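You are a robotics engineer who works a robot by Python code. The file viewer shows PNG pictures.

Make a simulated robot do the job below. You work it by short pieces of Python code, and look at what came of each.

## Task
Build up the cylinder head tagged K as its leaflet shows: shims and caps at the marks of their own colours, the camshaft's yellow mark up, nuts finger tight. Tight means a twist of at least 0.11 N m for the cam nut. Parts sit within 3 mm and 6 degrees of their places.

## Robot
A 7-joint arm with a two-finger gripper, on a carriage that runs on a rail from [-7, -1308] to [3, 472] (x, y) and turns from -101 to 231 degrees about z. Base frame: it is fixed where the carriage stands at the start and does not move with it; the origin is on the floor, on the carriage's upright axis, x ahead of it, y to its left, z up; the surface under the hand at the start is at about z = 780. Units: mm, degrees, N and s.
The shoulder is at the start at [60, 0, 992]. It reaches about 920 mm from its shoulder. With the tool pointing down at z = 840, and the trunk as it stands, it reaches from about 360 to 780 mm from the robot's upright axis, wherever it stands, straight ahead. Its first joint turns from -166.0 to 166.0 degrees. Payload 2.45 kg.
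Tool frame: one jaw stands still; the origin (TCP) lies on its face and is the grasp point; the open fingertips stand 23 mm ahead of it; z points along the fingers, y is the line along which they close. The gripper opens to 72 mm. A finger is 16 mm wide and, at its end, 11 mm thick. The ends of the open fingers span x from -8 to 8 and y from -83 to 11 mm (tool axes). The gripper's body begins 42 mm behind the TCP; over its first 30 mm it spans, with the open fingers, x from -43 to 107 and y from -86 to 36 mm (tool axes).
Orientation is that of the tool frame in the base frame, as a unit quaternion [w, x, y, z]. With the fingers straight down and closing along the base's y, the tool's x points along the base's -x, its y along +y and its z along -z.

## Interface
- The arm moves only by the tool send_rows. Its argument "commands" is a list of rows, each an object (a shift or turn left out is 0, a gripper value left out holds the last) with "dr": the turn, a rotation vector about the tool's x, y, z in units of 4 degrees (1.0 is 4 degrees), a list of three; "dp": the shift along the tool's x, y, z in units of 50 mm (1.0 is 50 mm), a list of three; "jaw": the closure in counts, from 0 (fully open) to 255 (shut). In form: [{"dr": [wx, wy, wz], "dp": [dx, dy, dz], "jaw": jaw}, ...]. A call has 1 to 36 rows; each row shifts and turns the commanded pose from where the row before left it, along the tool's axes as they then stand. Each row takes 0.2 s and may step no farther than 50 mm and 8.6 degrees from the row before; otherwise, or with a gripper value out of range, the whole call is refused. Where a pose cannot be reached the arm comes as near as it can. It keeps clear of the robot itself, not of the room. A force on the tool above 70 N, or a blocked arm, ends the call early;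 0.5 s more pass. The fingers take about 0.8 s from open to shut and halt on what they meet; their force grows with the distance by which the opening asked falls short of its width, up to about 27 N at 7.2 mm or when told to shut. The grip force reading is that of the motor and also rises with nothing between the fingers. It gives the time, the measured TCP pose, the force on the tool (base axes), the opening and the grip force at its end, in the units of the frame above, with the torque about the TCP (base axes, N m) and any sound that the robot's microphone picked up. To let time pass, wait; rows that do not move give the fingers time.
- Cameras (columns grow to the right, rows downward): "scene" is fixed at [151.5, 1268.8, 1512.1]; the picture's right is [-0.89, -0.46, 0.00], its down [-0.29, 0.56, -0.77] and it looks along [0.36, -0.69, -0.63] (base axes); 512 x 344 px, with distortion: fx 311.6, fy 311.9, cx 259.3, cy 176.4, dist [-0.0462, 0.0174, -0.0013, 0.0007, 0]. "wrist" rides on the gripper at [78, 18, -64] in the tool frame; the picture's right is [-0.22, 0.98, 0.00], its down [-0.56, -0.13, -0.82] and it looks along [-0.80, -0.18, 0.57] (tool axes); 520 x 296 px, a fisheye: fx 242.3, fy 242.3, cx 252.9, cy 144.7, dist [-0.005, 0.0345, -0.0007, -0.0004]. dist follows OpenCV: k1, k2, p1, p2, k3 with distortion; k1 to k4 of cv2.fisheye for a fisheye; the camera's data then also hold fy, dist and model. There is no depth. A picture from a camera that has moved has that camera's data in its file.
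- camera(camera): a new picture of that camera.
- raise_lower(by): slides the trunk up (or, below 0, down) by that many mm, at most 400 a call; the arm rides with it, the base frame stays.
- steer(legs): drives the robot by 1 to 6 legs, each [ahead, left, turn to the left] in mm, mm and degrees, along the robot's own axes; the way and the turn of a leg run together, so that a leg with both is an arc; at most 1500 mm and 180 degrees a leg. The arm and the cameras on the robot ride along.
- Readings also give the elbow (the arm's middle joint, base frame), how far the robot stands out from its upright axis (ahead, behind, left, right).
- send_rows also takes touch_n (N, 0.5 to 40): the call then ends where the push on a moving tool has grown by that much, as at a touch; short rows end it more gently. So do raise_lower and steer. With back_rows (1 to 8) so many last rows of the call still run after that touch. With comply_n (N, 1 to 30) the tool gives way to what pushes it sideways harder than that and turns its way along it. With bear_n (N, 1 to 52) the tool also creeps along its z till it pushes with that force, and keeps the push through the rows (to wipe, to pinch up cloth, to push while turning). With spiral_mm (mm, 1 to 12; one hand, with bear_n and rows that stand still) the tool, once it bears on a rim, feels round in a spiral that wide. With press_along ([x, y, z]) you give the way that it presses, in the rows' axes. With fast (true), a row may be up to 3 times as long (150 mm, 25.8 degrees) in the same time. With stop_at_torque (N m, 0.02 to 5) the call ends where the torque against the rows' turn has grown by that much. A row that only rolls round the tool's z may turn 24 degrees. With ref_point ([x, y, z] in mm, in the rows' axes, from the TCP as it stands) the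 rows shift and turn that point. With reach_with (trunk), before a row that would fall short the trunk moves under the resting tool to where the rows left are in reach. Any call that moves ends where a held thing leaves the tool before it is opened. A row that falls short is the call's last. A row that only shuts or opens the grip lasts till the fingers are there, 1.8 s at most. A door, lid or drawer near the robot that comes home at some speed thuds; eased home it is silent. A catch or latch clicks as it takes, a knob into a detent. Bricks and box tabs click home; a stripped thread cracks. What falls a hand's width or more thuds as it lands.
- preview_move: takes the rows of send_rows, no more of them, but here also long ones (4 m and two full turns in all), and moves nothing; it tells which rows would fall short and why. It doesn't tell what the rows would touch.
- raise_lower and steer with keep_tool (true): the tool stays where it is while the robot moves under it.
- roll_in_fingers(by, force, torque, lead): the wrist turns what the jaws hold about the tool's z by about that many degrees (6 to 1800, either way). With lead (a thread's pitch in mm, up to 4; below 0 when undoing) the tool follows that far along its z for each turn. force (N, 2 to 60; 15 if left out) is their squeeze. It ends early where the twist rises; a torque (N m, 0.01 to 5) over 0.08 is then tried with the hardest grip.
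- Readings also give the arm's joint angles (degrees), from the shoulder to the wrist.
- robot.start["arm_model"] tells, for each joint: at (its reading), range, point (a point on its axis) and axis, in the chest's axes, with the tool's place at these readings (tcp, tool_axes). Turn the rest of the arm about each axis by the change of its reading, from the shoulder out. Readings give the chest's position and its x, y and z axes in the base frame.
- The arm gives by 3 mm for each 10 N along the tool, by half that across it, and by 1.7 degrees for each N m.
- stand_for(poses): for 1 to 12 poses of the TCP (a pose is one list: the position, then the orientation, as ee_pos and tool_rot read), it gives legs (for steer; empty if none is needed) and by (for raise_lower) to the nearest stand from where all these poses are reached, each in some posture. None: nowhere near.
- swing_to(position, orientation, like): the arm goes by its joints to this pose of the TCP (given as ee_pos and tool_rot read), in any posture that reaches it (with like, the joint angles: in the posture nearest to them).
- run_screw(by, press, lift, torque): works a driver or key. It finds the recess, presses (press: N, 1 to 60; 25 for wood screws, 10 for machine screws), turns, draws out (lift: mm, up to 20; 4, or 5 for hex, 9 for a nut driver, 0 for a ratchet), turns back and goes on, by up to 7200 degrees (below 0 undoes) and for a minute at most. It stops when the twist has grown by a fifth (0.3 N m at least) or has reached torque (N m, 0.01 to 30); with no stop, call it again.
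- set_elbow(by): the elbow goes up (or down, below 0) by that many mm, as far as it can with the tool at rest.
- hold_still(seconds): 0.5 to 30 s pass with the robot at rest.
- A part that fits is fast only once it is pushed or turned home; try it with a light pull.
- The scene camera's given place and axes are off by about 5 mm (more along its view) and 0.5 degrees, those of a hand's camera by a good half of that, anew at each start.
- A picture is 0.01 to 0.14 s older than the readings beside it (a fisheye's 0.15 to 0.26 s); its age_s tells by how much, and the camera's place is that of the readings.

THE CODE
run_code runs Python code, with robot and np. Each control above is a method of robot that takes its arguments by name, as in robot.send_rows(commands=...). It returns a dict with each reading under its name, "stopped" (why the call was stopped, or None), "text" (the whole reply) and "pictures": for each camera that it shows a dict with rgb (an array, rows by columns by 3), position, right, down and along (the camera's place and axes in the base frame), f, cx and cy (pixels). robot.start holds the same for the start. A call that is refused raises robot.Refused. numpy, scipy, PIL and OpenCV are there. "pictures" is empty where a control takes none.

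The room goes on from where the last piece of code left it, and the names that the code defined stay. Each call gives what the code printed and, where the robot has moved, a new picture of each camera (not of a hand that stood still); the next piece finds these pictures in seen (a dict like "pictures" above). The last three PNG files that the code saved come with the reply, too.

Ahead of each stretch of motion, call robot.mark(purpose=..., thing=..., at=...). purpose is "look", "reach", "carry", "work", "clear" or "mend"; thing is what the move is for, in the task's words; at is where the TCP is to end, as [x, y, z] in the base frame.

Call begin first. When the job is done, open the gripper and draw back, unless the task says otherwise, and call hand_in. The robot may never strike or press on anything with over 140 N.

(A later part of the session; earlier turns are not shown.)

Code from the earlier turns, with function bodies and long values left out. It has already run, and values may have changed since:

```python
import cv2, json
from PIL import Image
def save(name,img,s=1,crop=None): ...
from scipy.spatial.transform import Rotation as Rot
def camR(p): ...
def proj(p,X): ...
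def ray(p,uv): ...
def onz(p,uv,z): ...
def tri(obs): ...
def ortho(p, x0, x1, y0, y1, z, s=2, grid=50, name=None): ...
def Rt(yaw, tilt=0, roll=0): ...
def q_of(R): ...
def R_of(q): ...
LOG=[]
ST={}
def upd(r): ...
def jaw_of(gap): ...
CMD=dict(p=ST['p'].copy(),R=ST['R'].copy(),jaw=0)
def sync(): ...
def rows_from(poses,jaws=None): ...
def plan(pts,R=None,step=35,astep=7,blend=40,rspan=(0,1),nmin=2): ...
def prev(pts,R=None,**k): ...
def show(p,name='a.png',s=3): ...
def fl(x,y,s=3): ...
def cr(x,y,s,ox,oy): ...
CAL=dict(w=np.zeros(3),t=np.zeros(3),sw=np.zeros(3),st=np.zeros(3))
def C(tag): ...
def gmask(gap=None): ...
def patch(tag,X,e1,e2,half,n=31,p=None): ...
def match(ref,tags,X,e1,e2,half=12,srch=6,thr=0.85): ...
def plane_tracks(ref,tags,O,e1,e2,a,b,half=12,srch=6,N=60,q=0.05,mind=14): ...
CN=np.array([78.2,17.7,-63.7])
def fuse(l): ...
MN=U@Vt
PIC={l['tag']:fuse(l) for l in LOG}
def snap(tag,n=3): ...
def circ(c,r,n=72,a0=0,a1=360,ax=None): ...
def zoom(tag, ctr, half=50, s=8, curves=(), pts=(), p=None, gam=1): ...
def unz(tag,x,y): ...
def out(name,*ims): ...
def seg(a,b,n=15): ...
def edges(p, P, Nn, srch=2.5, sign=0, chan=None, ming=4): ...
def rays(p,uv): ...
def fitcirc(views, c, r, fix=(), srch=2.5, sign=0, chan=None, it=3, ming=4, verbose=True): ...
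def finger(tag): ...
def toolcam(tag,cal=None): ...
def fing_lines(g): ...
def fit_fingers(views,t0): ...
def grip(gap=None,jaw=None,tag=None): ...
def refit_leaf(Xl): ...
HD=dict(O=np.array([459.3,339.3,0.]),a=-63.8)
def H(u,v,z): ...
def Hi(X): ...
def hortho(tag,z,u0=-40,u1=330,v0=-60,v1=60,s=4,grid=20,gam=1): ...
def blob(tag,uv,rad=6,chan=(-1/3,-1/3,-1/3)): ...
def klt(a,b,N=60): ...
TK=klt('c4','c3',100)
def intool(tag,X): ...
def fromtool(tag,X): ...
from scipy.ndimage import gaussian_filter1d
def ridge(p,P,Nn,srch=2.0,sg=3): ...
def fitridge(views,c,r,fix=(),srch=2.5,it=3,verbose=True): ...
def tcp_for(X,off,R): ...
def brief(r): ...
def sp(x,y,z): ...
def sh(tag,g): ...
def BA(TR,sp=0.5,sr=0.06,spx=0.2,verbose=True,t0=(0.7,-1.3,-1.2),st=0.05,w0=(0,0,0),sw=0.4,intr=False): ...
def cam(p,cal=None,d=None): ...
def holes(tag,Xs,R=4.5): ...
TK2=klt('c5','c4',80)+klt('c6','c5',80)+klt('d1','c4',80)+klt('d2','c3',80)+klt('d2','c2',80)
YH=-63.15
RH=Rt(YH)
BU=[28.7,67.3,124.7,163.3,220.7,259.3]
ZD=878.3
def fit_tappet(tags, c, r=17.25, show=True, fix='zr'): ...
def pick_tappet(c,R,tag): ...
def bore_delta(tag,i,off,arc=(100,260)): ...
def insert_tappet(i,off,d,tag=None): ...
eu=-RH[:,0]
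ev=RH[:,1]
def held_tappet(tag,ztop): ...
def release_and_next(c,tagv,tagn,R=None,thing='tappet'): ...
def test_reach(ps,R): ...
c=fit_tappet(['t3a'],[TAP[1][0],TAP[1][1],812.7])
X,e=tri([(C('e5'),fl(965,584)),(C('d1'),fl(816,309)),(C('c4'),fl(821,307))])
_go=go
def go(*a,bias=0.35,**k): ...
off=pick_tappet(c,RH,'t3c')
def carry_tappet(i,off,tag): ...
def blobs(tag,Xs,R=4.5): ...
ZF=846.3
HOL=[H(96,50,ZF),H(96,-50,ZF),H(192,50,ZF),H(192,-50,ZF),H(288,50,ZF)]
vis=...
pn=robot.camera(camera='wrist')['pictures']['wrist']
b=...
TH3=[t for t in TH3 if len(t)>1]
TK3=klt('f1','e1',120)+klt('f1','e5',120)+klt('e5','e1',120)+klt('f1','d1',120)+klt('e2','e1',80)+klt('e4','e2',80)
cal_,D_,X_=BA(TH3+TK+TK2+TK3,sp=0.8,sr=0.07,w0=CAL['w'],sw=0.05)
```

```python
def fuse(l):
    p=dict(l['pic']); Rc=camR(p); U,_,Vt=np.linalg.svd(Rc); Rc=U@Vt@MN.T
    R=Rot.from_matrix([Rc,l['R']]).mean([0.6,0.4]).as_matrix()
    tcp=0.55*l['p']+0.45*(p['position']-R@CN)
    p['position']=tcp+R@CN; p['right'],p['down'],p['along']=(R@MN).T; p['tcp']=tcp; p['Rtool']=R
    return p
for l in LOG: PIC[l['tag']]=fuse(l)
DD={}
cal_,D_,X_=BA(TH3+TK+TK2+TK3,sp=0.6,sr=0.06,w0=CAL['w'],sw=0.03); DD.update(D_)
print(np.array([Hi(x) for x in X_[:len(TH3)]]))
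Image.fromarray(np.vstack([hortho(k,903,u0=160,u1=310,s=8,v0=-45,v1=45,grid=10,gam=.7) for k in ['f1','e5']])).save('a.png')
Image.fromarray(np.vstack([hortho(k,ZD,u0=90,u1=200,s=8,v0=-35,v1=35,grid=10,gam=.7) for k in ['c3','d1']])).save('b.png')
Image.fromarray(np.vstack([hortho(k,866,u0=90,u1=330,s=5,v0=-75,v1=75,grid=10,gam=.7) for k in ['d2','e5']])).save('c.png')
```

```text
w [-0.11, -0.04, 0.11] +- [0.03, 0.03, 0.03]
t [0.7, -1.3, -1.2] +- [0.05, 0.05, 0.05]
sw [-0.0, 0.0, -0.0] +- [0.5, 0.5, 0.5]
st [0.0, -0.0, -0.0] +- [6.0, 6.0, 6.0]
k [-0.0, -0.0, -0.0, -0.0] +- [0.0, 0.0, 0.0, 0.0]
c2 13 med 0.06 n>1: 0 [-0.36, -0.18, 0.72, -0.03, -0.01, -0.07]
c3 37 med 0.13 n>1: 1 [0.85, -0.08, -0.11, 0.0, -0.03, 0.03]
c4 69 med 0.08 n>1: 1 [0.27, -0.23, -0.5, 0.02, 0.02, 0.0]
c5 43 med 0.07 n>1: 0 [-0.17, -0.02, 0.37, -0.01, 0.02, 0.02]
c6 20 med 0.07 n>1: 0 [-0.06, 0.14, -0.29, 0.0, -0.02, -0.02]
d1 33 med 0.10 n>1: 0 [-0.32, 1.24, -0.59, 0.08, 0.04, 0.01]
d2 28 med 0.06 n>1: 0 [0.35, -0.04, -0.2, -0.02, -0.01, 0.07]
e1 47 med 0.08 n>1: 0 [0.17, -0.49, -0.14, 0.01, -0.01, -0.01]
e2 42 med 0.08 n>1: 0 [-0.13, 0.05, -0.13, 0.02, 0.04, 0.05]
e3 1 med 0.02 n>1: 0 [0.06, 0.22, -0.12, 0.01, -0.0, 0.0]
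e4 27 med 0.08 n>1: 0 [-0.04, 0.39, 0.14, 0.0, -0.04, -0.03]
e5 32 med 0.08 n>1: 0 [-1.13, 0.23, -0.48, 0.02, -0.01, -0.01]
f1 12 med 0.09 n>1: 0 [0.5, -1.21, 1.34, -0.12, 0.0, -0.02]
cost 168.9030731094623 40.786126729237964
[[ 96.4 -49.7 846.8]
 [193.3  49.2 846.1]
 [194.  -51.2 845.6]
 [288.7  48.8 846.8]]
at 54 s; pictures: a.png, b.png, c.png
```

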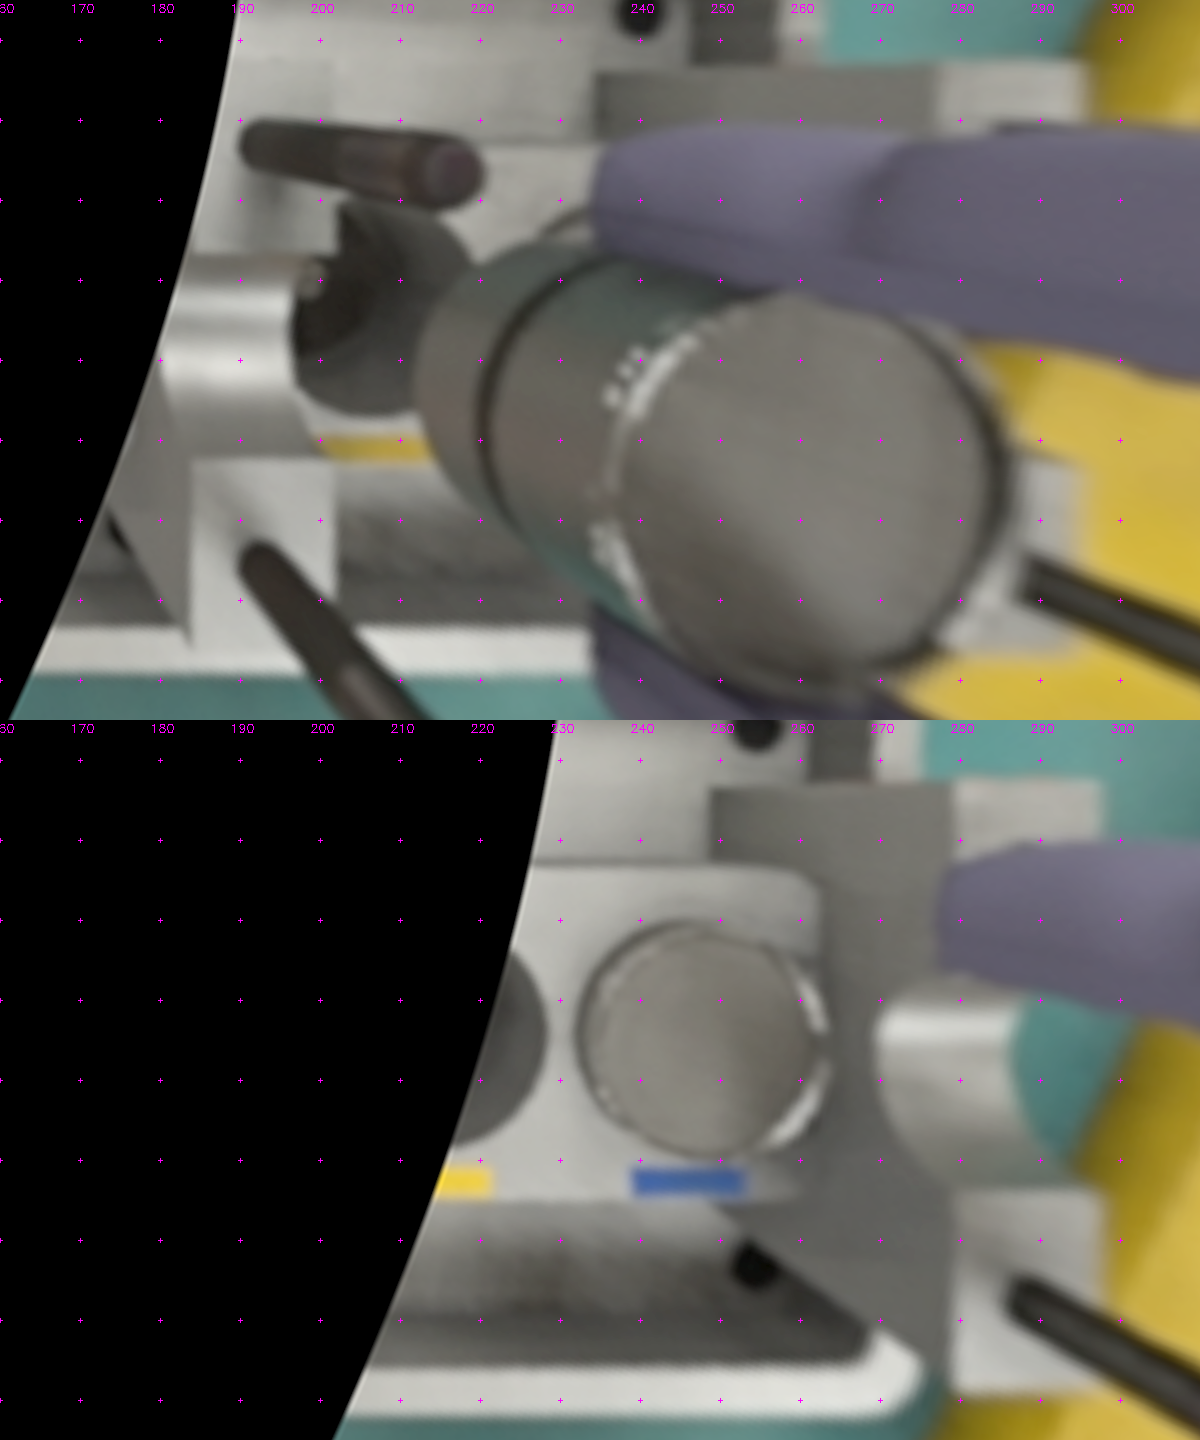

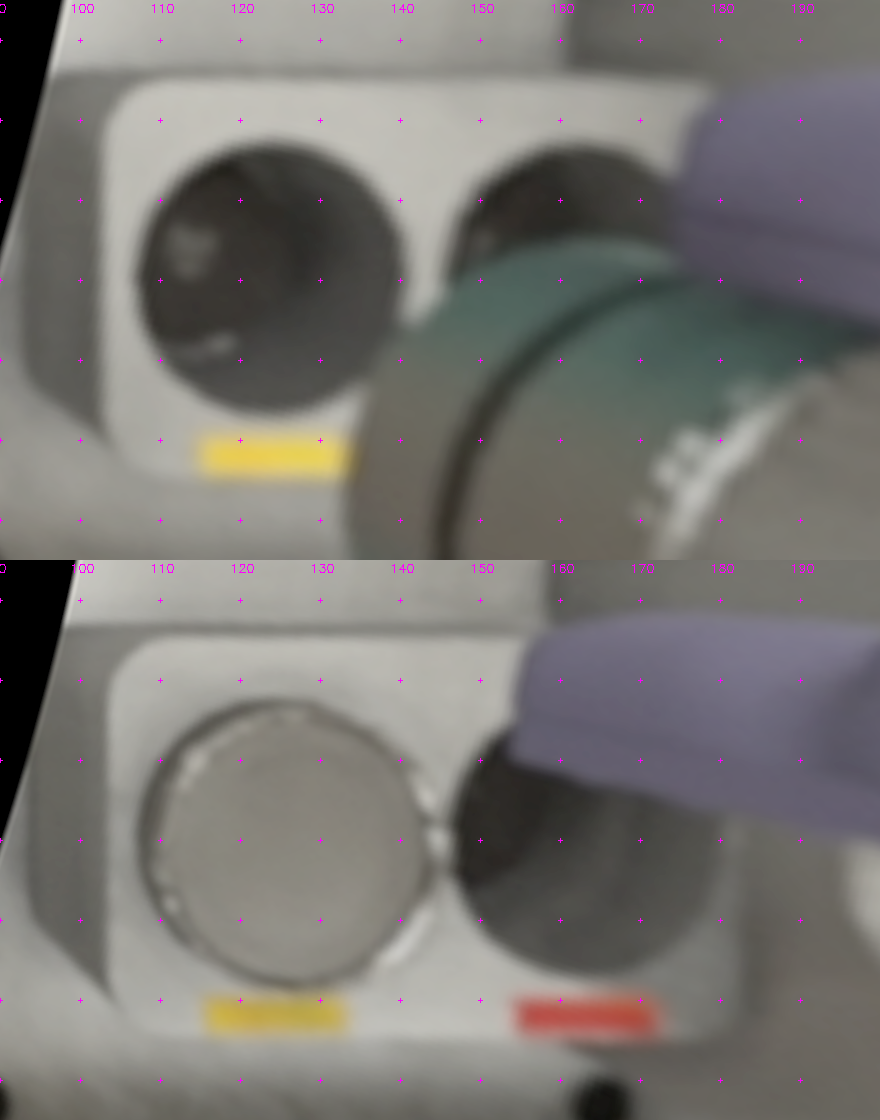

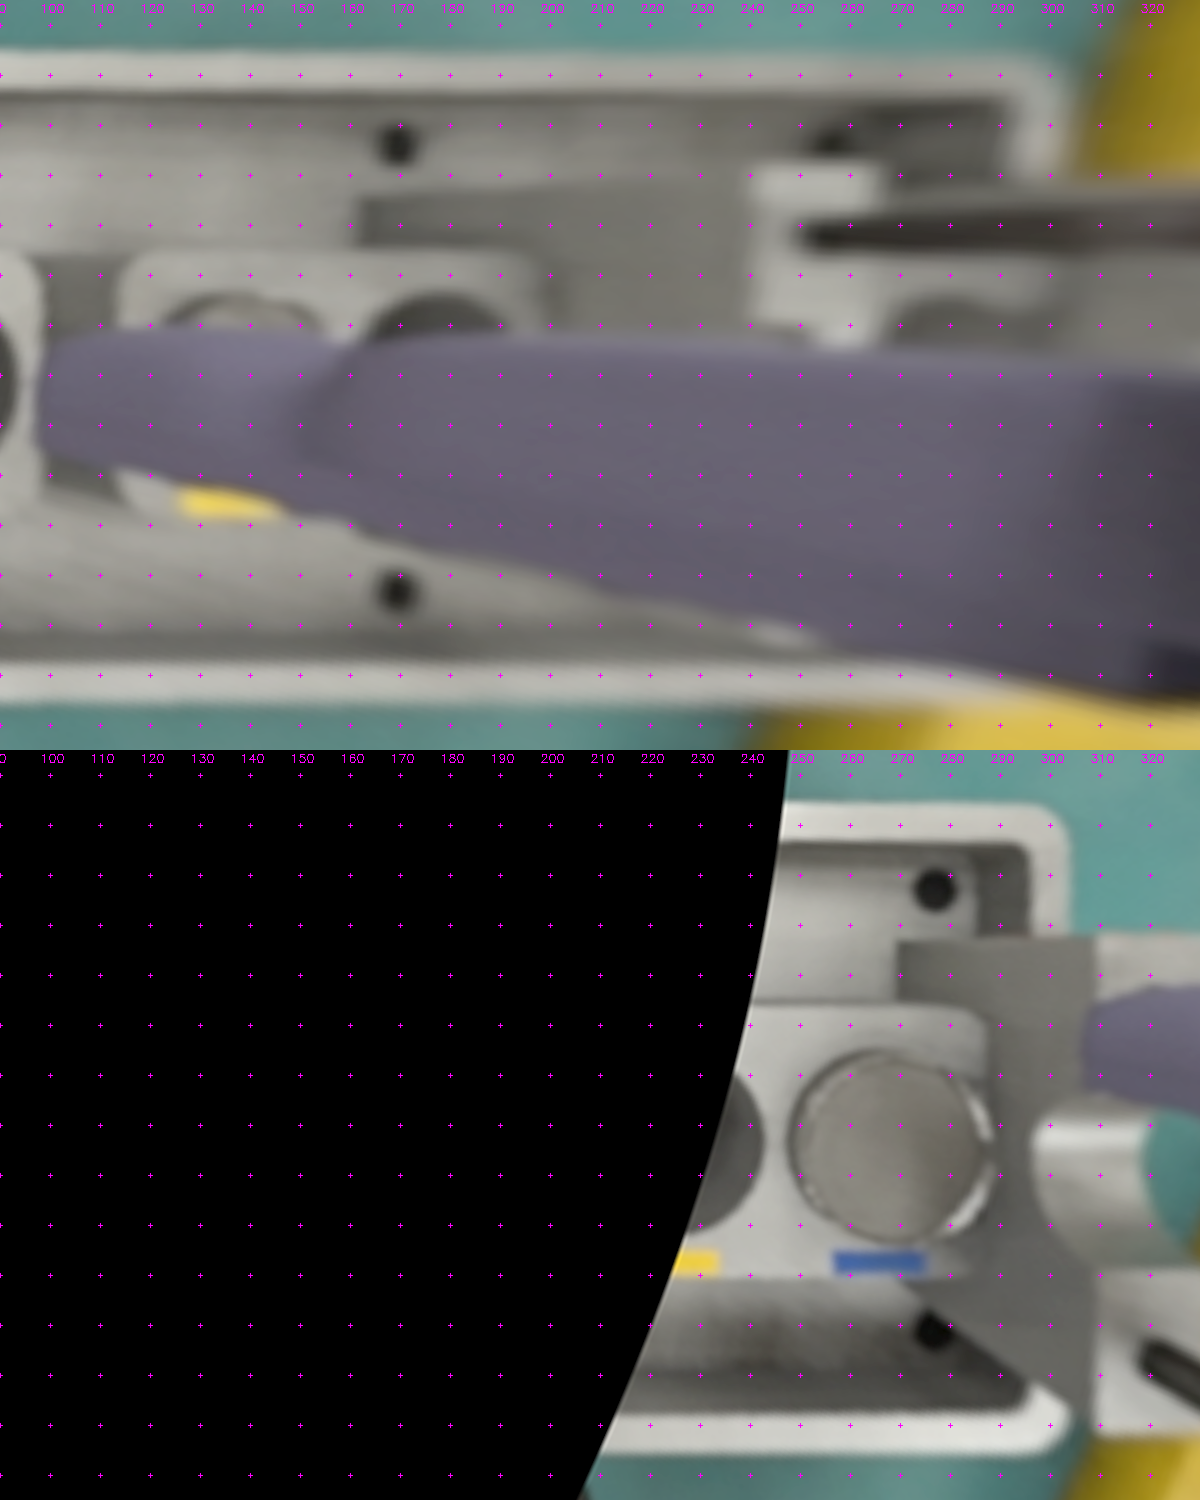

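```python
MP=dict(du=0.,dv=0.,da=0.,pitch=96.,pair=19.3,rb=17.4,zd=878.3,dw=25.,dl=40.7,ml=8.7,m0=19.6,m1=24.4,zt=903.7,tt=9.,tw=37.,rs=13.,sv=26.5,sr=3.,zs=939.,zr=866.,ro=65.,ri=57.,eo=16.,ei=8.,zf=846.5,hv=50.,hr=4.2,bias=0.)
def model_edges(m,filled=(),caps=()):
    E=[] # (points, tangent, owner)
    def L(a,b,own,sp=3.0,n=None):
        a=np.array(a,float);b=np.array(b,float); P=a+((np.arange(n)+.5)/n)[:,None]*(b-a); E.append((P,np.tile((b-a)/np.linalg.norm(b-a),(n,1)),own))
    def Cc(c,r,own,n):
        a=np.arange(n)*2*np.pi/n; E.append((np.array(c)+r*np.c_[np.cos(a),np.sin(a),0*a],np.c_[-np.sin(a),np.cos(a),0*a],own))
    p=m['pitch']; z=m['zd']
    for k in range(3):
        c=p*(k+.5); o='deck%d'%k
        for s in (-1,1):
            L((c-30,s*m['dw'],z),(c+30,s*m['dw'],z),o,n=10) if s==1 else None
            u=c+s*m['pair']; i=2*k+(s>0)
            if i not in filled: Cc((u,0,z),m['rb'],o,30)
            L((u-7,-m['m0'],z),(u+7,-m['m0'],z),o,n=4); L((u-7,-m['m1'],z),(u+7,-m['m1'],z),o,n=4)
            for e in (-1,1): L((u+e*m['ml'],-m['m0']-1,z),(u+e*m['ml'],-m['m1']+1,z),o,n=3)
        L((c-m['dl'],-15,z),(c-m['dl'],15,z),o,n=8)
    for k in (0,2,3):
        u=p*k; z=m['zt']; o='tow%d'%k
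        for s in (-1,1):
            if k not in caps:
                for e in (-1,1): L((u+e*m['tt'],s*(m['rs']+2),z),(u+e*m['tt'],s*(m['tw']-2),z),o,n=6)
                L((u-7,s*m['rs'],z),(u+7,s*m['rs'],z),o,n=4); L((u-7,s*m['tw'],z),(u+7,s*m['tw'],z),o,n=4)
            L((u-m['tt'],s*m['tw'],m['zf']+5),(u-m['tt'],s*m['tw'],z-4),o,n=8)
    z=m['zr']
    for s in (-1,1):
        L((-3,s*m['ro'],z),(3*p+3,s*m['ro'],z),'rim',n=40); L((-2,s*m['ri'],z),(3*p+2,s*m['ri'],z),'rim',n=40)
    for u in (-m['eo'],-m['ei'],3*p+m['ei'],3*p+m['eo']): L((u,-52,z),(u,52,z),'rim',n=20)
    for k in range(4):
        for s in (-1,1): Cc((p*k,s*m['hv'],m['zf']),m['hr'],'floor',12)
    P=np.vstack([e[0] for e in E]); T=np.vstack([e[1] for e in E]); own=np.concatenate([[e[2]]*len(e[0]) for e in E])
    return P,T,own
def toW(P,m,vec=False):
    a=np.radians(HD['a']+m['da']); R=np.array([[np.cos(a),-np.sin(a),0],[np.sin(a),np.cos(a),0],[0,0,1]])
    return P@R.T if vec else (P-[144,0,0])@R.T+H(144+m['du'],m['dv'],0)
def boxes(m,filled=(),caps=(),extra=()):
    p=m['pitch'];B=[]
    for k in range(3): B.append(('deck%d'%k,(p*(k+.5)-m['dl'],-m['dw'],m['zf']),(p*(k+.5)+m['dl'],m['dw'],m['zd'])))
    for k in (0,2,3):
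        u=p*k;o='tow%d'%k
        B.append((o,(u-9,-37,m['zf']),(u+9,37,m['zt']-8)))
        for s in (-1,1):
            B.append((o,(u-9,min(s*10,s*37),m['zf']),(u+9,max(s*10,s*37),m['zt'])))
            B.append(('stud',(u-3,s*26.5-3,m['zt']),(u+3,s*26.5+3,m['zs'])))
        if k in caps: B.append(('cap',(u-9,-37,m['zt']),(u+9,37,m['zt']+32)))
    for s in (-1,1): B.append(('rim',(-16,min(s*57,s*65),800),(304,max(s*57,s*65),m['zr'])))
    B.append(('rim',(-16,-65,800),(-8,65,m['zr']))); B.append(('rim',(296,-65,800),(304,65,m['zr'])))
    for i in filled:
        for a,b in ((16,7),(12,12),(7,16)): B.append(('tap',(BU[i]-a,-b,m['zd']),(BU[i]+a,b,m['zd']+4)))
    return B+list(extra)
def visible(P,own,camH,B):
    ok=np.ones(len(P),bool); d=camH-P; d[np.abs(d)<1e-9]=1e-9; L=np.linalg.norm(d,axis=1)
    for o,lo,hi in B:
        g=np.where(own==o,-0.6,1.3)[:,None]
        t1=(np.array(lo)-g-P)/d; t2=(np.array(hi)+g-P)/d; tn=np.minimum(t1,t2).max(1); tf=np.maximum(t1,t2).min(1)
        ok&=~((tn<tf)&(tf*L>np.where(own==o,0.5,3.0))&(tn<1))
    return ok
def gripmask(gap,held=None):
    m=np.zeros((296,520),np.uint8); p=toolcam('c1')
    def hull(P): cv2.fillConvexPoly(m,cv2.convexHull(proj(p,np.array(P,float)).round().astype(np.int32)),1)
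    for y0,y1 in ((-0.5,11),(-gap-11,-gap+0.5)):
        for z0,z1,e in ((23.5,5,0),(5,-20,5),(-20,-42,6)):
            hull([(x,y,z) for x in(-8.5,8.5) for y in ((y0,y1+e) if y1>0 else (y0-e,y1)) for z in (z0,z1)])
    cv2.fillPoly(m,[np.array([[45,296],[45,240],[60,203],[248,195],[345,194],[357,230],[358,296]])],1)
    for hp in (held or []): hull(hp)
    m=cv2.dilate(m,np.ones((7,7),np.uint8))
    yy,xx=np.mgrid[:296,:520]; m[np.hypot(xx-253,yy-145)>262]=1; m[:2]=1;m[-2:]=1;m[:,:2]=1;m[:,-2:]=1
    return m
def cyl(off,r,h): return [np.vstack([circ(off,r,24),circ(np.array(off)-[0,0,h],r,24)])]
VI={}  # tag -> dict(mask, filled, caps, extra)
def find_edges(tag,m,srch):
    vi=VI[tag]; p=C(tag); P,T,own=model_edges(m,vi['filled'],vi.get('caps',()))
    ok=visible(P,own,Hi(p['position']),boxes(m,vi['filled'],vi.get('caps',()),vi.get('extra',())))
    W=toW(P,m); a=proj(p,W); b=proj(p,W+0.3*toW(T,m,True))-a; n=np.c_[-b[:,1],b[:,0]]; n/=np.linalg.norm(n,axis=1)[:,None]+1e-9
    ok&=(a[:,0]>3)&(a[:,0]<516)&(a[:,1]>2)&(a[:,1]<293)&(np.linalg.norm(W-p['position'],axis=1)<330)
    ai=np.clip(a.round().astype(int),0,[519,295]); ok&=vi['mask'][ai[:,1],ai[:,0]]==0
    I=np.where(ok)[0]; t=np.arange(-srch-1,srch+1.01,0.125); uv=(a[I,None]+t[None,:,None]*n[I,None]).astype(np.float32)
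    lin=(p['rgb'].astype(np.float32)/255)**2.2
    v=cv2.remap(lin,uv[...,0],uv[...,1],cv2.INTER_CUBIC,borderMode=cv2.BORDER_REPLICATE)
    g3=gaussian_filter1d(v,3,axis=1,order=1,mode='nearest')*8; g=np.linalg.norm(g3,axis=2)
    g[:,:8]=0;g[:,-8:]=0; j=g.argmax(1); ar=np.arange(len(I)); rel=g[ar,j]/(np.linalg.norm(v[ar,j],axis=1)+0.02)
    good=(j>8)&(j<len(t)-9)&(rel>0.07)
    return dict(i=I[good],e=uv[ar,j][good],n=n[I][good],s=np.sign(g3[ar,j].sum(1))[good],w=np.clip(rel[good]/0.2,0,1))
def fit_head(tags,free=(),srchs=(4,2.5,1.5),sp=0.7,sr=0.06,verbose=True,m=None,prior=None):
    m=dict(MP if m is None else m); free=list(free); m0=dict(m); nf=len(free)
    for k in tags: DD.setdefault(k,np.zeros(6))
    for srch in srchs:
        O={k:find_edges(k,m,srch) for k in tags}
        def res(k,m,d,W=None):
            o=O[k]; vi=VI[k]
            if W is None: W=toW(model_edges(m,vi['filled'],vi.get('caps',()))[0],m)
            return ((o['e']-proj(cam(PIC[k],None,d),W[o['i']]))*o['n']).sum(1)+m['bias']*o['s']
        for it in range(5):
            N=nf+6*len(tags); Hh=np.zeros((N,N)); g=np.zeros(N); RS={}
            for j,k in enumerate(tags):
                vi=VI[k]; W=toW(model_edges(m,vi['filled'],vi.get('caps',()))[0],m); r=res(k,m,DD[k],W); RS[k]=r; J=np.zeros((len(r),nf+6))
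                for a,f in enumerate(free): mm=dict(m); mm[f]+=1e-3; J[:,a]=(res(k,mm,DD[k])-r)/1e-3
                for a in range(6): d=DD[k].copy(); d[a]+=1e-3; J[:,nf+a]=(res(k,m,d,W)-r)/1e-3
                c=max(0.35,srch*0.5*0.7**it); w=O[k]['w']/(1+(r/c)**2)/0.6**2; ix=np.r_[np.arange(nf),nf+6*j+np.arange(6)].astype(int)
                Hh[np.ix_(ix,ix)]+=J.T@(J*w[:,None]); g[ix]+=J.T@(w*r)
                pw=1/np.array([sp]*3+[sr]*3)**2; ii=ix[nf:]; Hh[ii,ii]+=pw; g[ii]+=pw*DD[k]
            for a,f in enumerate(free): Hh[a,a]+=1/1.5**2; g[a]+=(m[f]-m0[f])/1.5**2
            dx=-np.linalg.solve(Hh,g)
            for a,f in enumerate(free): m[f]+=dx[a]
            for j,k in enumerate(tags): DD[k]=DD[k]+dx[nf+6*j:nf+6*j+6]
    sd=np.sqrt(np.diag(np.linalg.inv(Hh)))
    if verbose:
        if nf: print({f:(round(float(m[f]),2),round(float(sd[a]),2)) for a,f in enumerate(free)})
        for j,k in enumerate(tags): print(k,'n',len(RS[k]),'med %.2f'%np.median(np.abs(RS[k])),'d',DD[k].round(2).tolist(),'sd',sd[nf+6*j:nf+6*j+3].round(2).tolist(),'tcp',Hi(PIC[k]['tcp']+DD[k][:3]))
    global LASTO; LASTO=(O,RS)
    return m
def draw_fit(tag,s=3):
    O,RS=LASTO; im=cv2.resize(PIC[tag]['rgb'],None,fx=s,fy=s,interpolation=cv2.INTER_CUBIC)
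    for e,r in zip(O[tag]['e'],RS[tag]): cv2.circle(im,(int((e[0]+.5)*s),int((e[1]+.5)*s)),2,(0,255,0) if abs(r)<0.5 else (255,0,0),-1)
    return im[::-1,::-1]
h1=cyl((2.5,-18,38),17.5,26); h2=cyl((-0.5,-18,38),17.5,26)
for k,g,h,f in [('c2',34,h1,()),('c3',34,h1,()),('c4',34,h1,()),('c5',34,h1,(2,)),('c6',34,h1,(2,)),('d1',46,None,(2,)),('d2',50,None,(2,)),('e1',34,h2,(2,)),('e2',34,h2,(2,5)),('e4',34,h2,(2,5)),('e5',48,None,(2,5)),('f1',34,h2,(2,5))]:
    VI[k]=dict(mask=gripmask(g,h),filled=f)
m=fit_head(list(VI),[k for k in MP if k not in('sv','sr','zs')])
Image.fromarray(np.vstack([draw_fit('f1')[250:],draw_fit('d2')[250:]])).save('a.png')
```

```text
{'du': (0.88, 0.27), 'dv': (-0.3, 0.22), 'da': (-0.18, 0.03), 'pitch': (95.89, 0.19), 'pair': (19.5, 0.06), 'rb': (17.85, 0.06), 'zd': (876.65, 0.33), 'dw': (25.09, 0.08), 'dl': (40.43, 0.12), 'ml': (9.13, 0.07), 'm0': (17.62, 0.12), 'm1': (24.86, 0.1), 'zt': (902.52, 0.29), 'tt': (8.91, 0.06), 'tw': (38.15, 0.09), 'rs': (13.32, 0.08), 'zr': (864.59, 0.35), 'ro': (65.14, 0.14), 'ri': (58.24, 0.13), 'eo': (15.8, 0.18), 'ei': (8.97, 0.19), 'zf': (846.5, 0.38), 'hv': (49.14, 0.12), 'hr': (5.49, 0.05), 'bias': (0.03, 0.04)}
c2 n 82 med 0.14 d [-0.01, -0.52, 0.26, -0.02, -0.01, -0.02] sd [0.34, 0.46, 0.45] tcp [ -38.2   52.9 1006.1]
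c3 n 178 med 0.11 d [0.94, 0.05, 0.77, -0.02, -0.04, 0.03] sd [0.3, 0.31, 0.34] tcp [ 104.    20.2 1002.4]
c4 n 200 med 0.13 d [0.21, -0.37, -0.78, -0.01, -0.02, 0.01] sd [0.26, 0.26, 0.26] tcp [124.1  20.7 948.1]
c5 n 180 med 0.12 d [-0.44, -0.12, 0.31, -0.03, -0.03, 0.01] sd [0.25, 0.25, 0.25] tcp [126.8  17.8 921. ]
c6 n 181 med 0.15 d [-0.08, -0.0, -0.43, -0.03, -0.03, -0.01] sd [0.24, 0.24, 0.24] tcp [127.2  17.9 902.9]
d1 n 248 med 0.11 d [-0.57, 1.04, -1.29, 0.02, -0.01, 0.02] sd [0.26, 0.26, 0.26] tcp [126.4  18.6 947.3]
d2 n 260 med 0.12 d [0.64, -0.06, -0.32, 0.0, -0.01, 0.03] sd [0.31, 0.34, 0.3] tcp [ 28.8   3.8 985.3]
e1 n 126 med 0.15 d [0.49, -0.6, -0.68, -0.01, -0.02, -0.02] sd [0.28, 0.32, 0.27] tcp [259.6  18.1 948.7]
e2 n 116 med 0.15 d [0.04, 0.0, -0.54, -0.01, -0.01, -0.01] sd [0.26, 0.29, 0.24] tcp [257.8  17.9 914.3]
e4 n 109 med 0.15 d [0.0, 0.56, 0.47, -0.01, -0.04, -0.02] sd [0.26, 0.29, 0.24] tcp [259.4  18.  904.7]
e5 n 126 med 0.14 d [-1.06, 0.27, -0.73, 0.01, -0.01, -0.03] sd [0.29, 0.32, 0.28] tcp [260.   19.4 958.9]
f1 n 114 med 0.15 d [-0.2, -0.06, 3.88, -0.05, -0.01, 0.03] sd [0.27, 0.28, 0.27] tcp [221.8  18.2 952.8]
at 54 s; pictures: a.png
```

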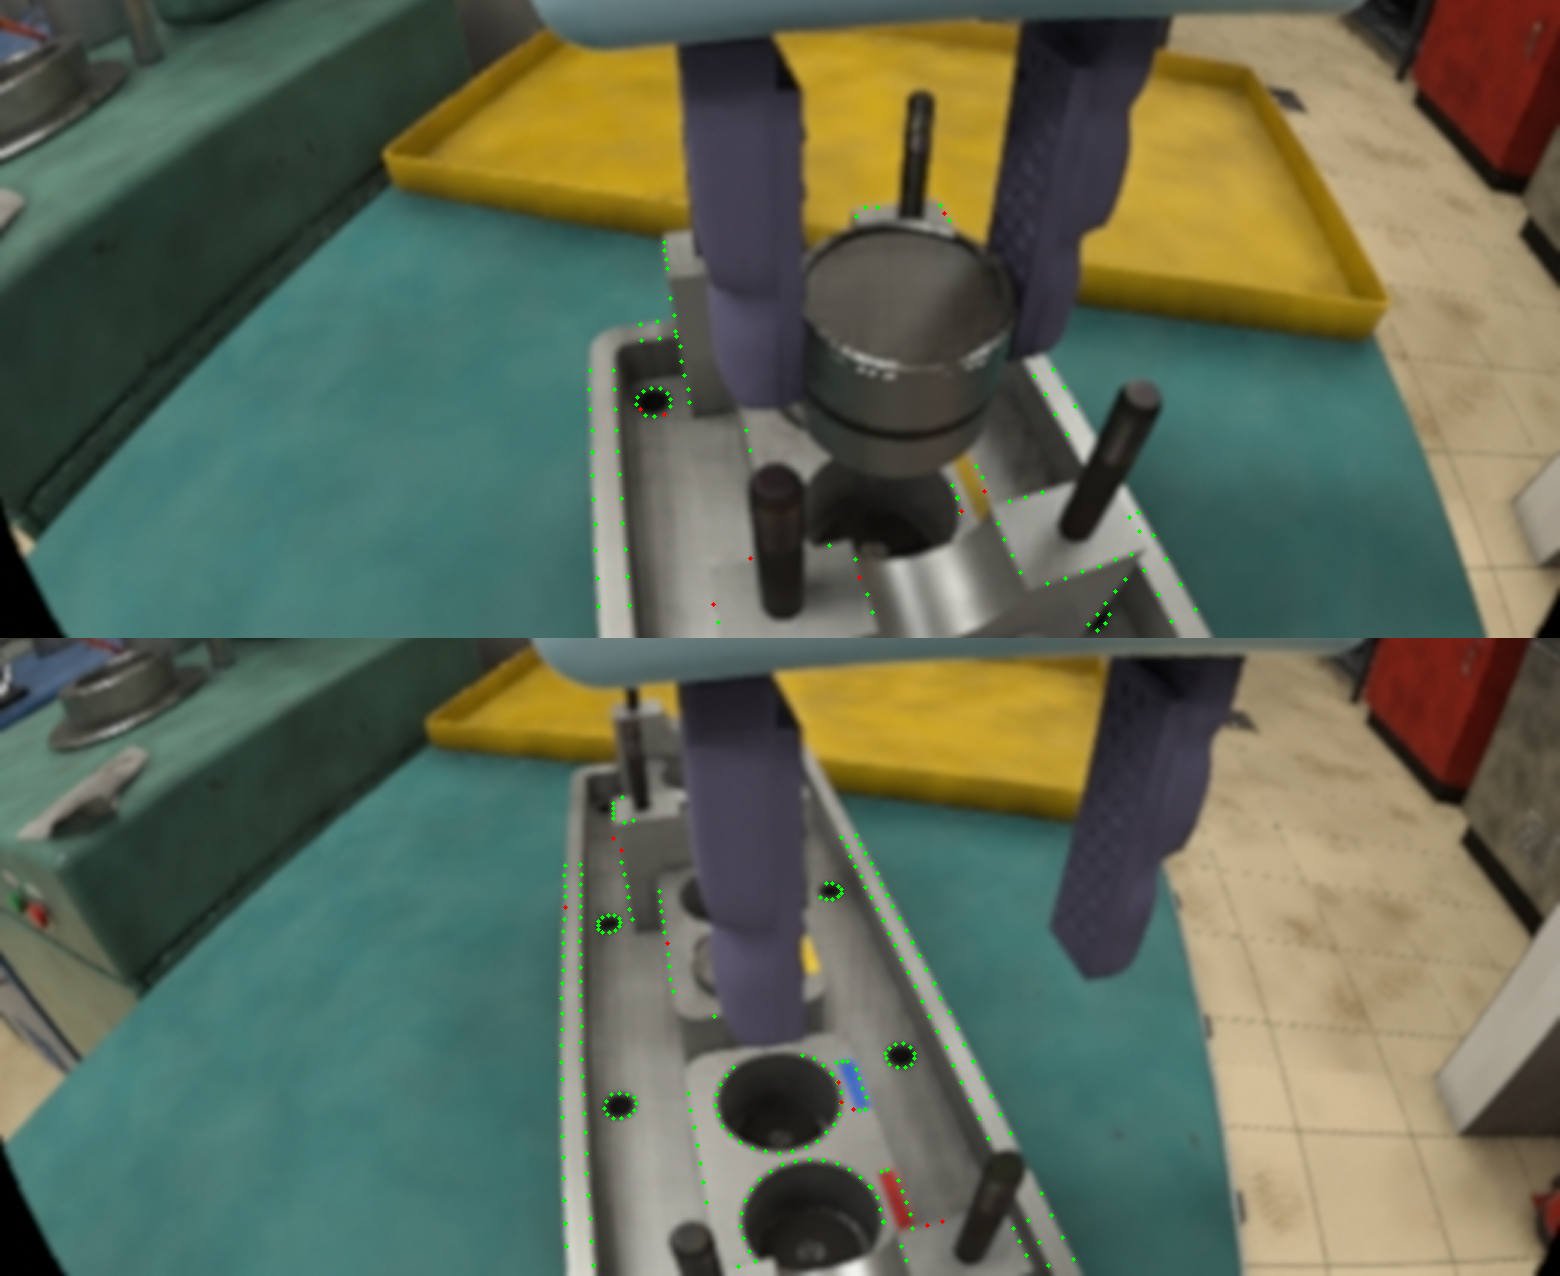

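```python
MP.update(m); MP['m0']=19.8
r=robot.hold_still(seconds=0.5); upd(r); brief(r)
snap('f2'); VI['f2']=VI['f1']
print(np.abs(PIC['f2']['rgb'].astype(int)-PIC['f1']['rgb']).mean(), PIC['f2']['age_s'], PIC['f1']['age_s'])
fit_head(['f1','f2'],sp=1.5);
print(r['joint angles'],r['elbow'],r['trunk travel left (down, up)'],r['chest position'])
```

```text
t 54.7 pos [575.6, 142.4, 948.4] H [221.4  18.1 948.4] err [-0.1 -0.4 -0.2] rerr [0.0, 0.0, 0.06] F [0.8, 0.5, 0.0] T [-0.02, 0.01, 0.04] gap 33.8 gf 26.5
   > mean force: [0.06, 0.34, -0.16]
6.439591995841996 0.164 0.187
f1 n 114 med 0.15 d [-0.19, -0.04, 4.2, -0.02, -0.01, 0.02] sd [0.18, 0.17, 0.2] tcp [221.8  18.2 953.1]
f2 n 111 med 0.14 d [-0.39, 0.13, -0.29, -0.01, -0.0, -0.0] sd [0.17, 0.16, 0.18] tcp [221.5  18.1 948.8]
[40.0, 44.4, 12.7, 76.0, -29.8, 71.3, 17.8] [304.7, 277.6, 1256.6] [-476.0, 114.0] [2.5, 468.5, 992.5]
at 55 s; pictures: scene, wrist
```

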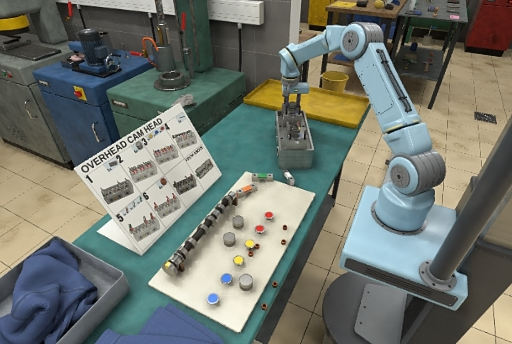

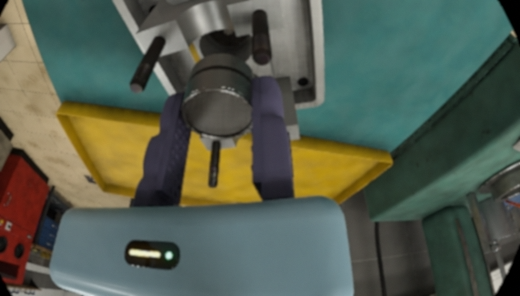

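```python
_go2=go
def go(*a,**k):
    if k.get('tag') and 'hold' not in k and 'touch_n' not in k: k['hold']=1
    return _go2(*a,**k)
for t,zt in [('c4',11.8),('c5',11.8),('e1',11.9),('e4',11.9),('f2',11.5),('f2',10.0)]:
    print(t,end=' '); held_tappet(t,fromtool(t,[0,-18,zt])[2])
ims=[]
for t in ['c4','e1','f2']: ims.append(zoom(t,(218,95),(42,50),6,gam=.7))
out('a.png',*ims)
```

```text
c4 held: groove [2.17, -17.91, 27.31] wall [2.27, -17.37, 12.81]
c5 held: groove [2.11, -17.89, 27.3] wall [2.21, -17.65, 12.8]
e1 held: groove [-1.18, -18.19, 27.39] wall [-2.16, -18.62, 12.89]
e4 held: groove [-1.05, -18.25, 27.37] wall [-2.1, -18.62, 12.87]
f2 held: groove [-0.42, -18.52, 27.01] wall [-1.92, -18.85, 12.51]
f2 held: groove [0.58, -18.07, 25.51] wall [-0.05, -18.12, 11.01]
at 55 s; pictures: a.png
```

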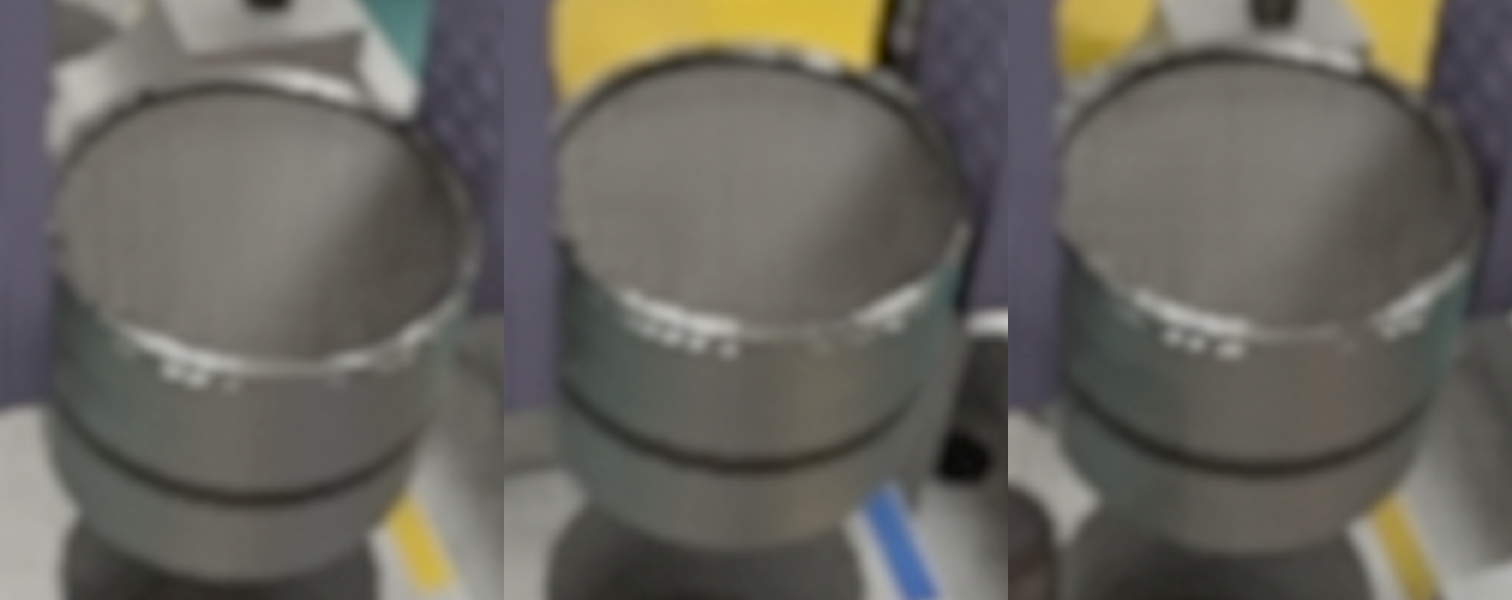

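```python
def rebase():
    global RH,YH,eu,ev,BU
    O=toW(np.zeros((1,3)),MP)[0]; HD['O']=O; HD['a']+=MP['da']; MP['du']=MP['dv']=MP['da']=0.
    BU=[MP['pitch']*(k+.5)+s*MP['pair'] for k in range(3) for s in(-1,1)]
    print(HD,BU)
rebase(); ZD=877.5
def held_tappet(tag,zt=11.):
    R=PIC[tag]['Rtool']; yw=np.degrees(np.arctan2(-R[1,0],-R[0,0])); c=fromtool(tag,[0,-18,zt])
    g=fitridge([(tag,yw+105,yw+225)],c-[0,0,15.5],17.25,fix='zr',srch=3.5,verbose=False); a=intool(tag,g[:3])
    dz=np.clip((-17.95-a[1])/0.3,-3,3)*0.8; z=zt-dz
    g=fitridge([(tag,yw+105,yw+225)],fromtool(tag,[a[0]+.67*dz,-18,z+15.5]),17.25,fix='zr',srch=2,verbose=False); b=intool(tag,g[:3])
    print('held',a.round(2).tolist(),'->',b.round(2).tolist()); return np.r_[b[0],b[1],z+26]
FILLED=[2,5]
def loc(tag,held=None,filled=None,caps=(),extra=(),verbose=True):
    g=[l for l in LOG if l['tag']==tag][-1]['gap']
    VI[tag]=dict(mask=gripmask(g,held),filled=tuple(FILLED if filled is None else filled),caps=caps,extra=extra)
    fit_head([tag],sp=1.0,verbose=verbose); return PIC[tag]['tcp']+DD[tag][:3]
def put_tappet(i,off,tag0,tag):
    t=loc(tag0,cyl(off,17.5,26)); d=H(BU[i],0,0)-fromtool(tag0,off); d[2]=0
    mp=tcp_for(H(BU[i],0,ZD),off,RH); tp=0.5*(CMD['p']+d)+0.5*mp; tp[2]=mp[2]; print('d',d,'map',mp-CMD['p'])
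    robot.mark(purpose='carry',thing='tappet',at=[tp[0],tp[1],904.3])
    go([tp+[0,0,26],tp+[0,0,6]],RH,step=12,blend=5,tag=tag+'a',bias=0)
    t=loc(tag+'a',cyl(off,17.5,26),FILLED+[i]); d=H(BU[i],0,0)-fromtool(tag+'a',off); d[2]=0; print('left',d)
    tp=CMD['p']+d*(0.8 if np.linalg.norm(d)>0.4 else 0)
    r=go([tp-[0,0,3],[tp[0],tp[1],904.3]],RH,step=4,touch_n=8,blend=2,bias=0.3)
    ok=ST['p'][2]<906.5
    if ok: FILLED.append(i)
    return ok
off=held_tappet('f2'); print(off)
ok=put_tappet(4,off,'f2','f3'); print(ok)
```

```text
{'O': array([460. , 331.1,   0. ]), 'a': np.float64(-63.330209534354196)} [np.float64(28.44558110773639), np.float64(67.44036951217802), np.float64(124.3315317276508), np.float64(163.32632013209243), np.float64(220.2174823475652), np.float64(259.2122707520068)]
held [-0.08, -18.4, 26.5] -> [0.7, -17.98, 25.31]
[  0.7 -18.   35.8]
f2 n 112 med 0.12 d [-0.37, 0.1, -0.29, -0.01, 0.0, -0.01] sd [0.17, 0.16, 0.18] tcp [220.6  18.7 948.8]
d [-0.5 -0.5  0. ] map [ -0.6  -1.  -35.3]
t 56.0 pos [577.1, 140.6, 919.6] H [222.8  19.2 919.6] err [ 1.9 -1.4  0.3] rerr [0.0, 0.0, 0.06] F [-0.6, 0.1, -0.2] T [-0.02, 0.01, -0.02] gap 33.8 gf 26.5
f3a n 135 med 0.13 d [-0.93, 0.67, -0.27, 0.0, -0.03, 0.01] sd [0.13, 0.11, 0.13] tcp [221.6  18.6 919.2]
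left [-0.9  0.4  0. ]
t 57.7 pos [575.9, 141.3, 905.3] H [221.6  18.4 905.3] err [ 1.4 -1.   1. ] rerr [0.1, -0.06, 0.06] F [-1.0, -0.4, -0.4] T [0.02, -0.03, 0.01] gap 33.8 gf 26.8
True
at 58 s; pictures: scene, wrist
```

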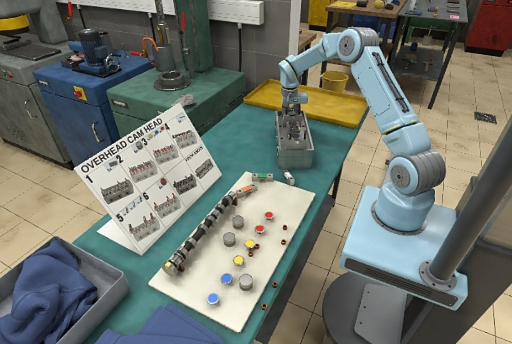

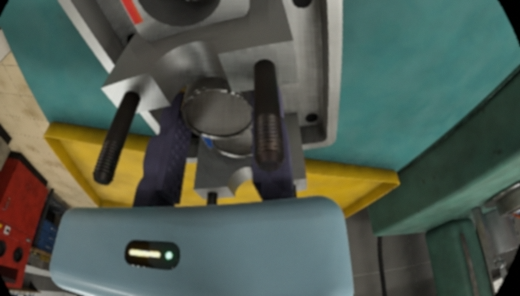

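```python
ZB=814.2
SC=C('S0'); TAP=[None,None,sp(589,356,ZB),sp(536,458,ZB),sp(636,713,ZB)]
def release_and_next(c,tagv,tagn,R=None,thing='tappet'):
    R=RH if R is None else R
    robot.mark(purpose='clear',thing=thing,at=(CMD['p']+[0,0,55]).tolist())
    grip(gap=48)
    p=CMD['p']+ev*2
    go([p+[0,0,4],[p[0],p[1],960]],RH,tag=tagv,step=25,blend=3)
    if c is None: return
    tp=tcp_for(c+[0,0,48],(0,-22,0),R)
    robot.mark(purpose='reach',thing='tappet',at=(tp-[0,0,36]).tolist())
    d=tp-p; d[2]=0; d/=np.linalg.norm(d); free=max(0,-Hi(tp)[0]-110)
    go([(p[0],p[1],990),np.array([tp[0],tp[1],990])-d*free*0.7,tp+[0,0,30],tp],R,tag=tagn,blend=50,step=45)
release_and_next(TAP[2],'f4','t4a')
c=fit_tappet(['t4a'],TAP[2]); print(c,TAP[2])
show(PIC['t4a'],'b.png'); loc('f4'); show(PIC['f4'],'c.png',2)
```

```text
t 58.5 pos [576.0, 141.3, 905.0] H [221.7  18.5 905. ] err [ 1.1 -0.7  0.4] rerr [0.1, -0.06, 0.06] F [0.4, 0.3, 0.5] T [-0.04, -0.02, 0.0] gap 48.1 gf 0.1
   > mean force: [-0.01, 0.05, -0.36]
t 59.8 pos [578.3, 143.3, 959.4] H [220.9  21.5 959.4] err [ 1.6  0.4 -0.6] rerr [0.0, 0.0, 0.06] F [-0.1, -0.8, 0.3] T [0.02, -0.03, -0.03] gap 48.1 gf 0.1
t 64.0 pos [522.6, 710.8, 862.5] H [-311.2  226.4  862.5] err [ 1.5 -1.6  0.3] rerr [0.1, -0.06, 0.06] F [-0.6, 0.2, 0.1] T [0.02, 0.01, 0.0] gap 48.1 gf 0.1
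ridge [500.35, 704.39, 813.2, 15.8] n 30 med px 0.58
ridge [499.73, 704.73, 798.7, 17.25] n 30 med px 0.16
[500.  704.6 814.2] [501.5 702.4 814.2]
f4 n 153 med 0.13 d [-0.42, -0.06, -0.49, 0.0, -0.02, -0.01] sd [0.18, 0.17, 0.19] tcp [220.7  20.7 958.8]
at 64 s; pictures: scene, wrist, a.png, b.png, c.png
```

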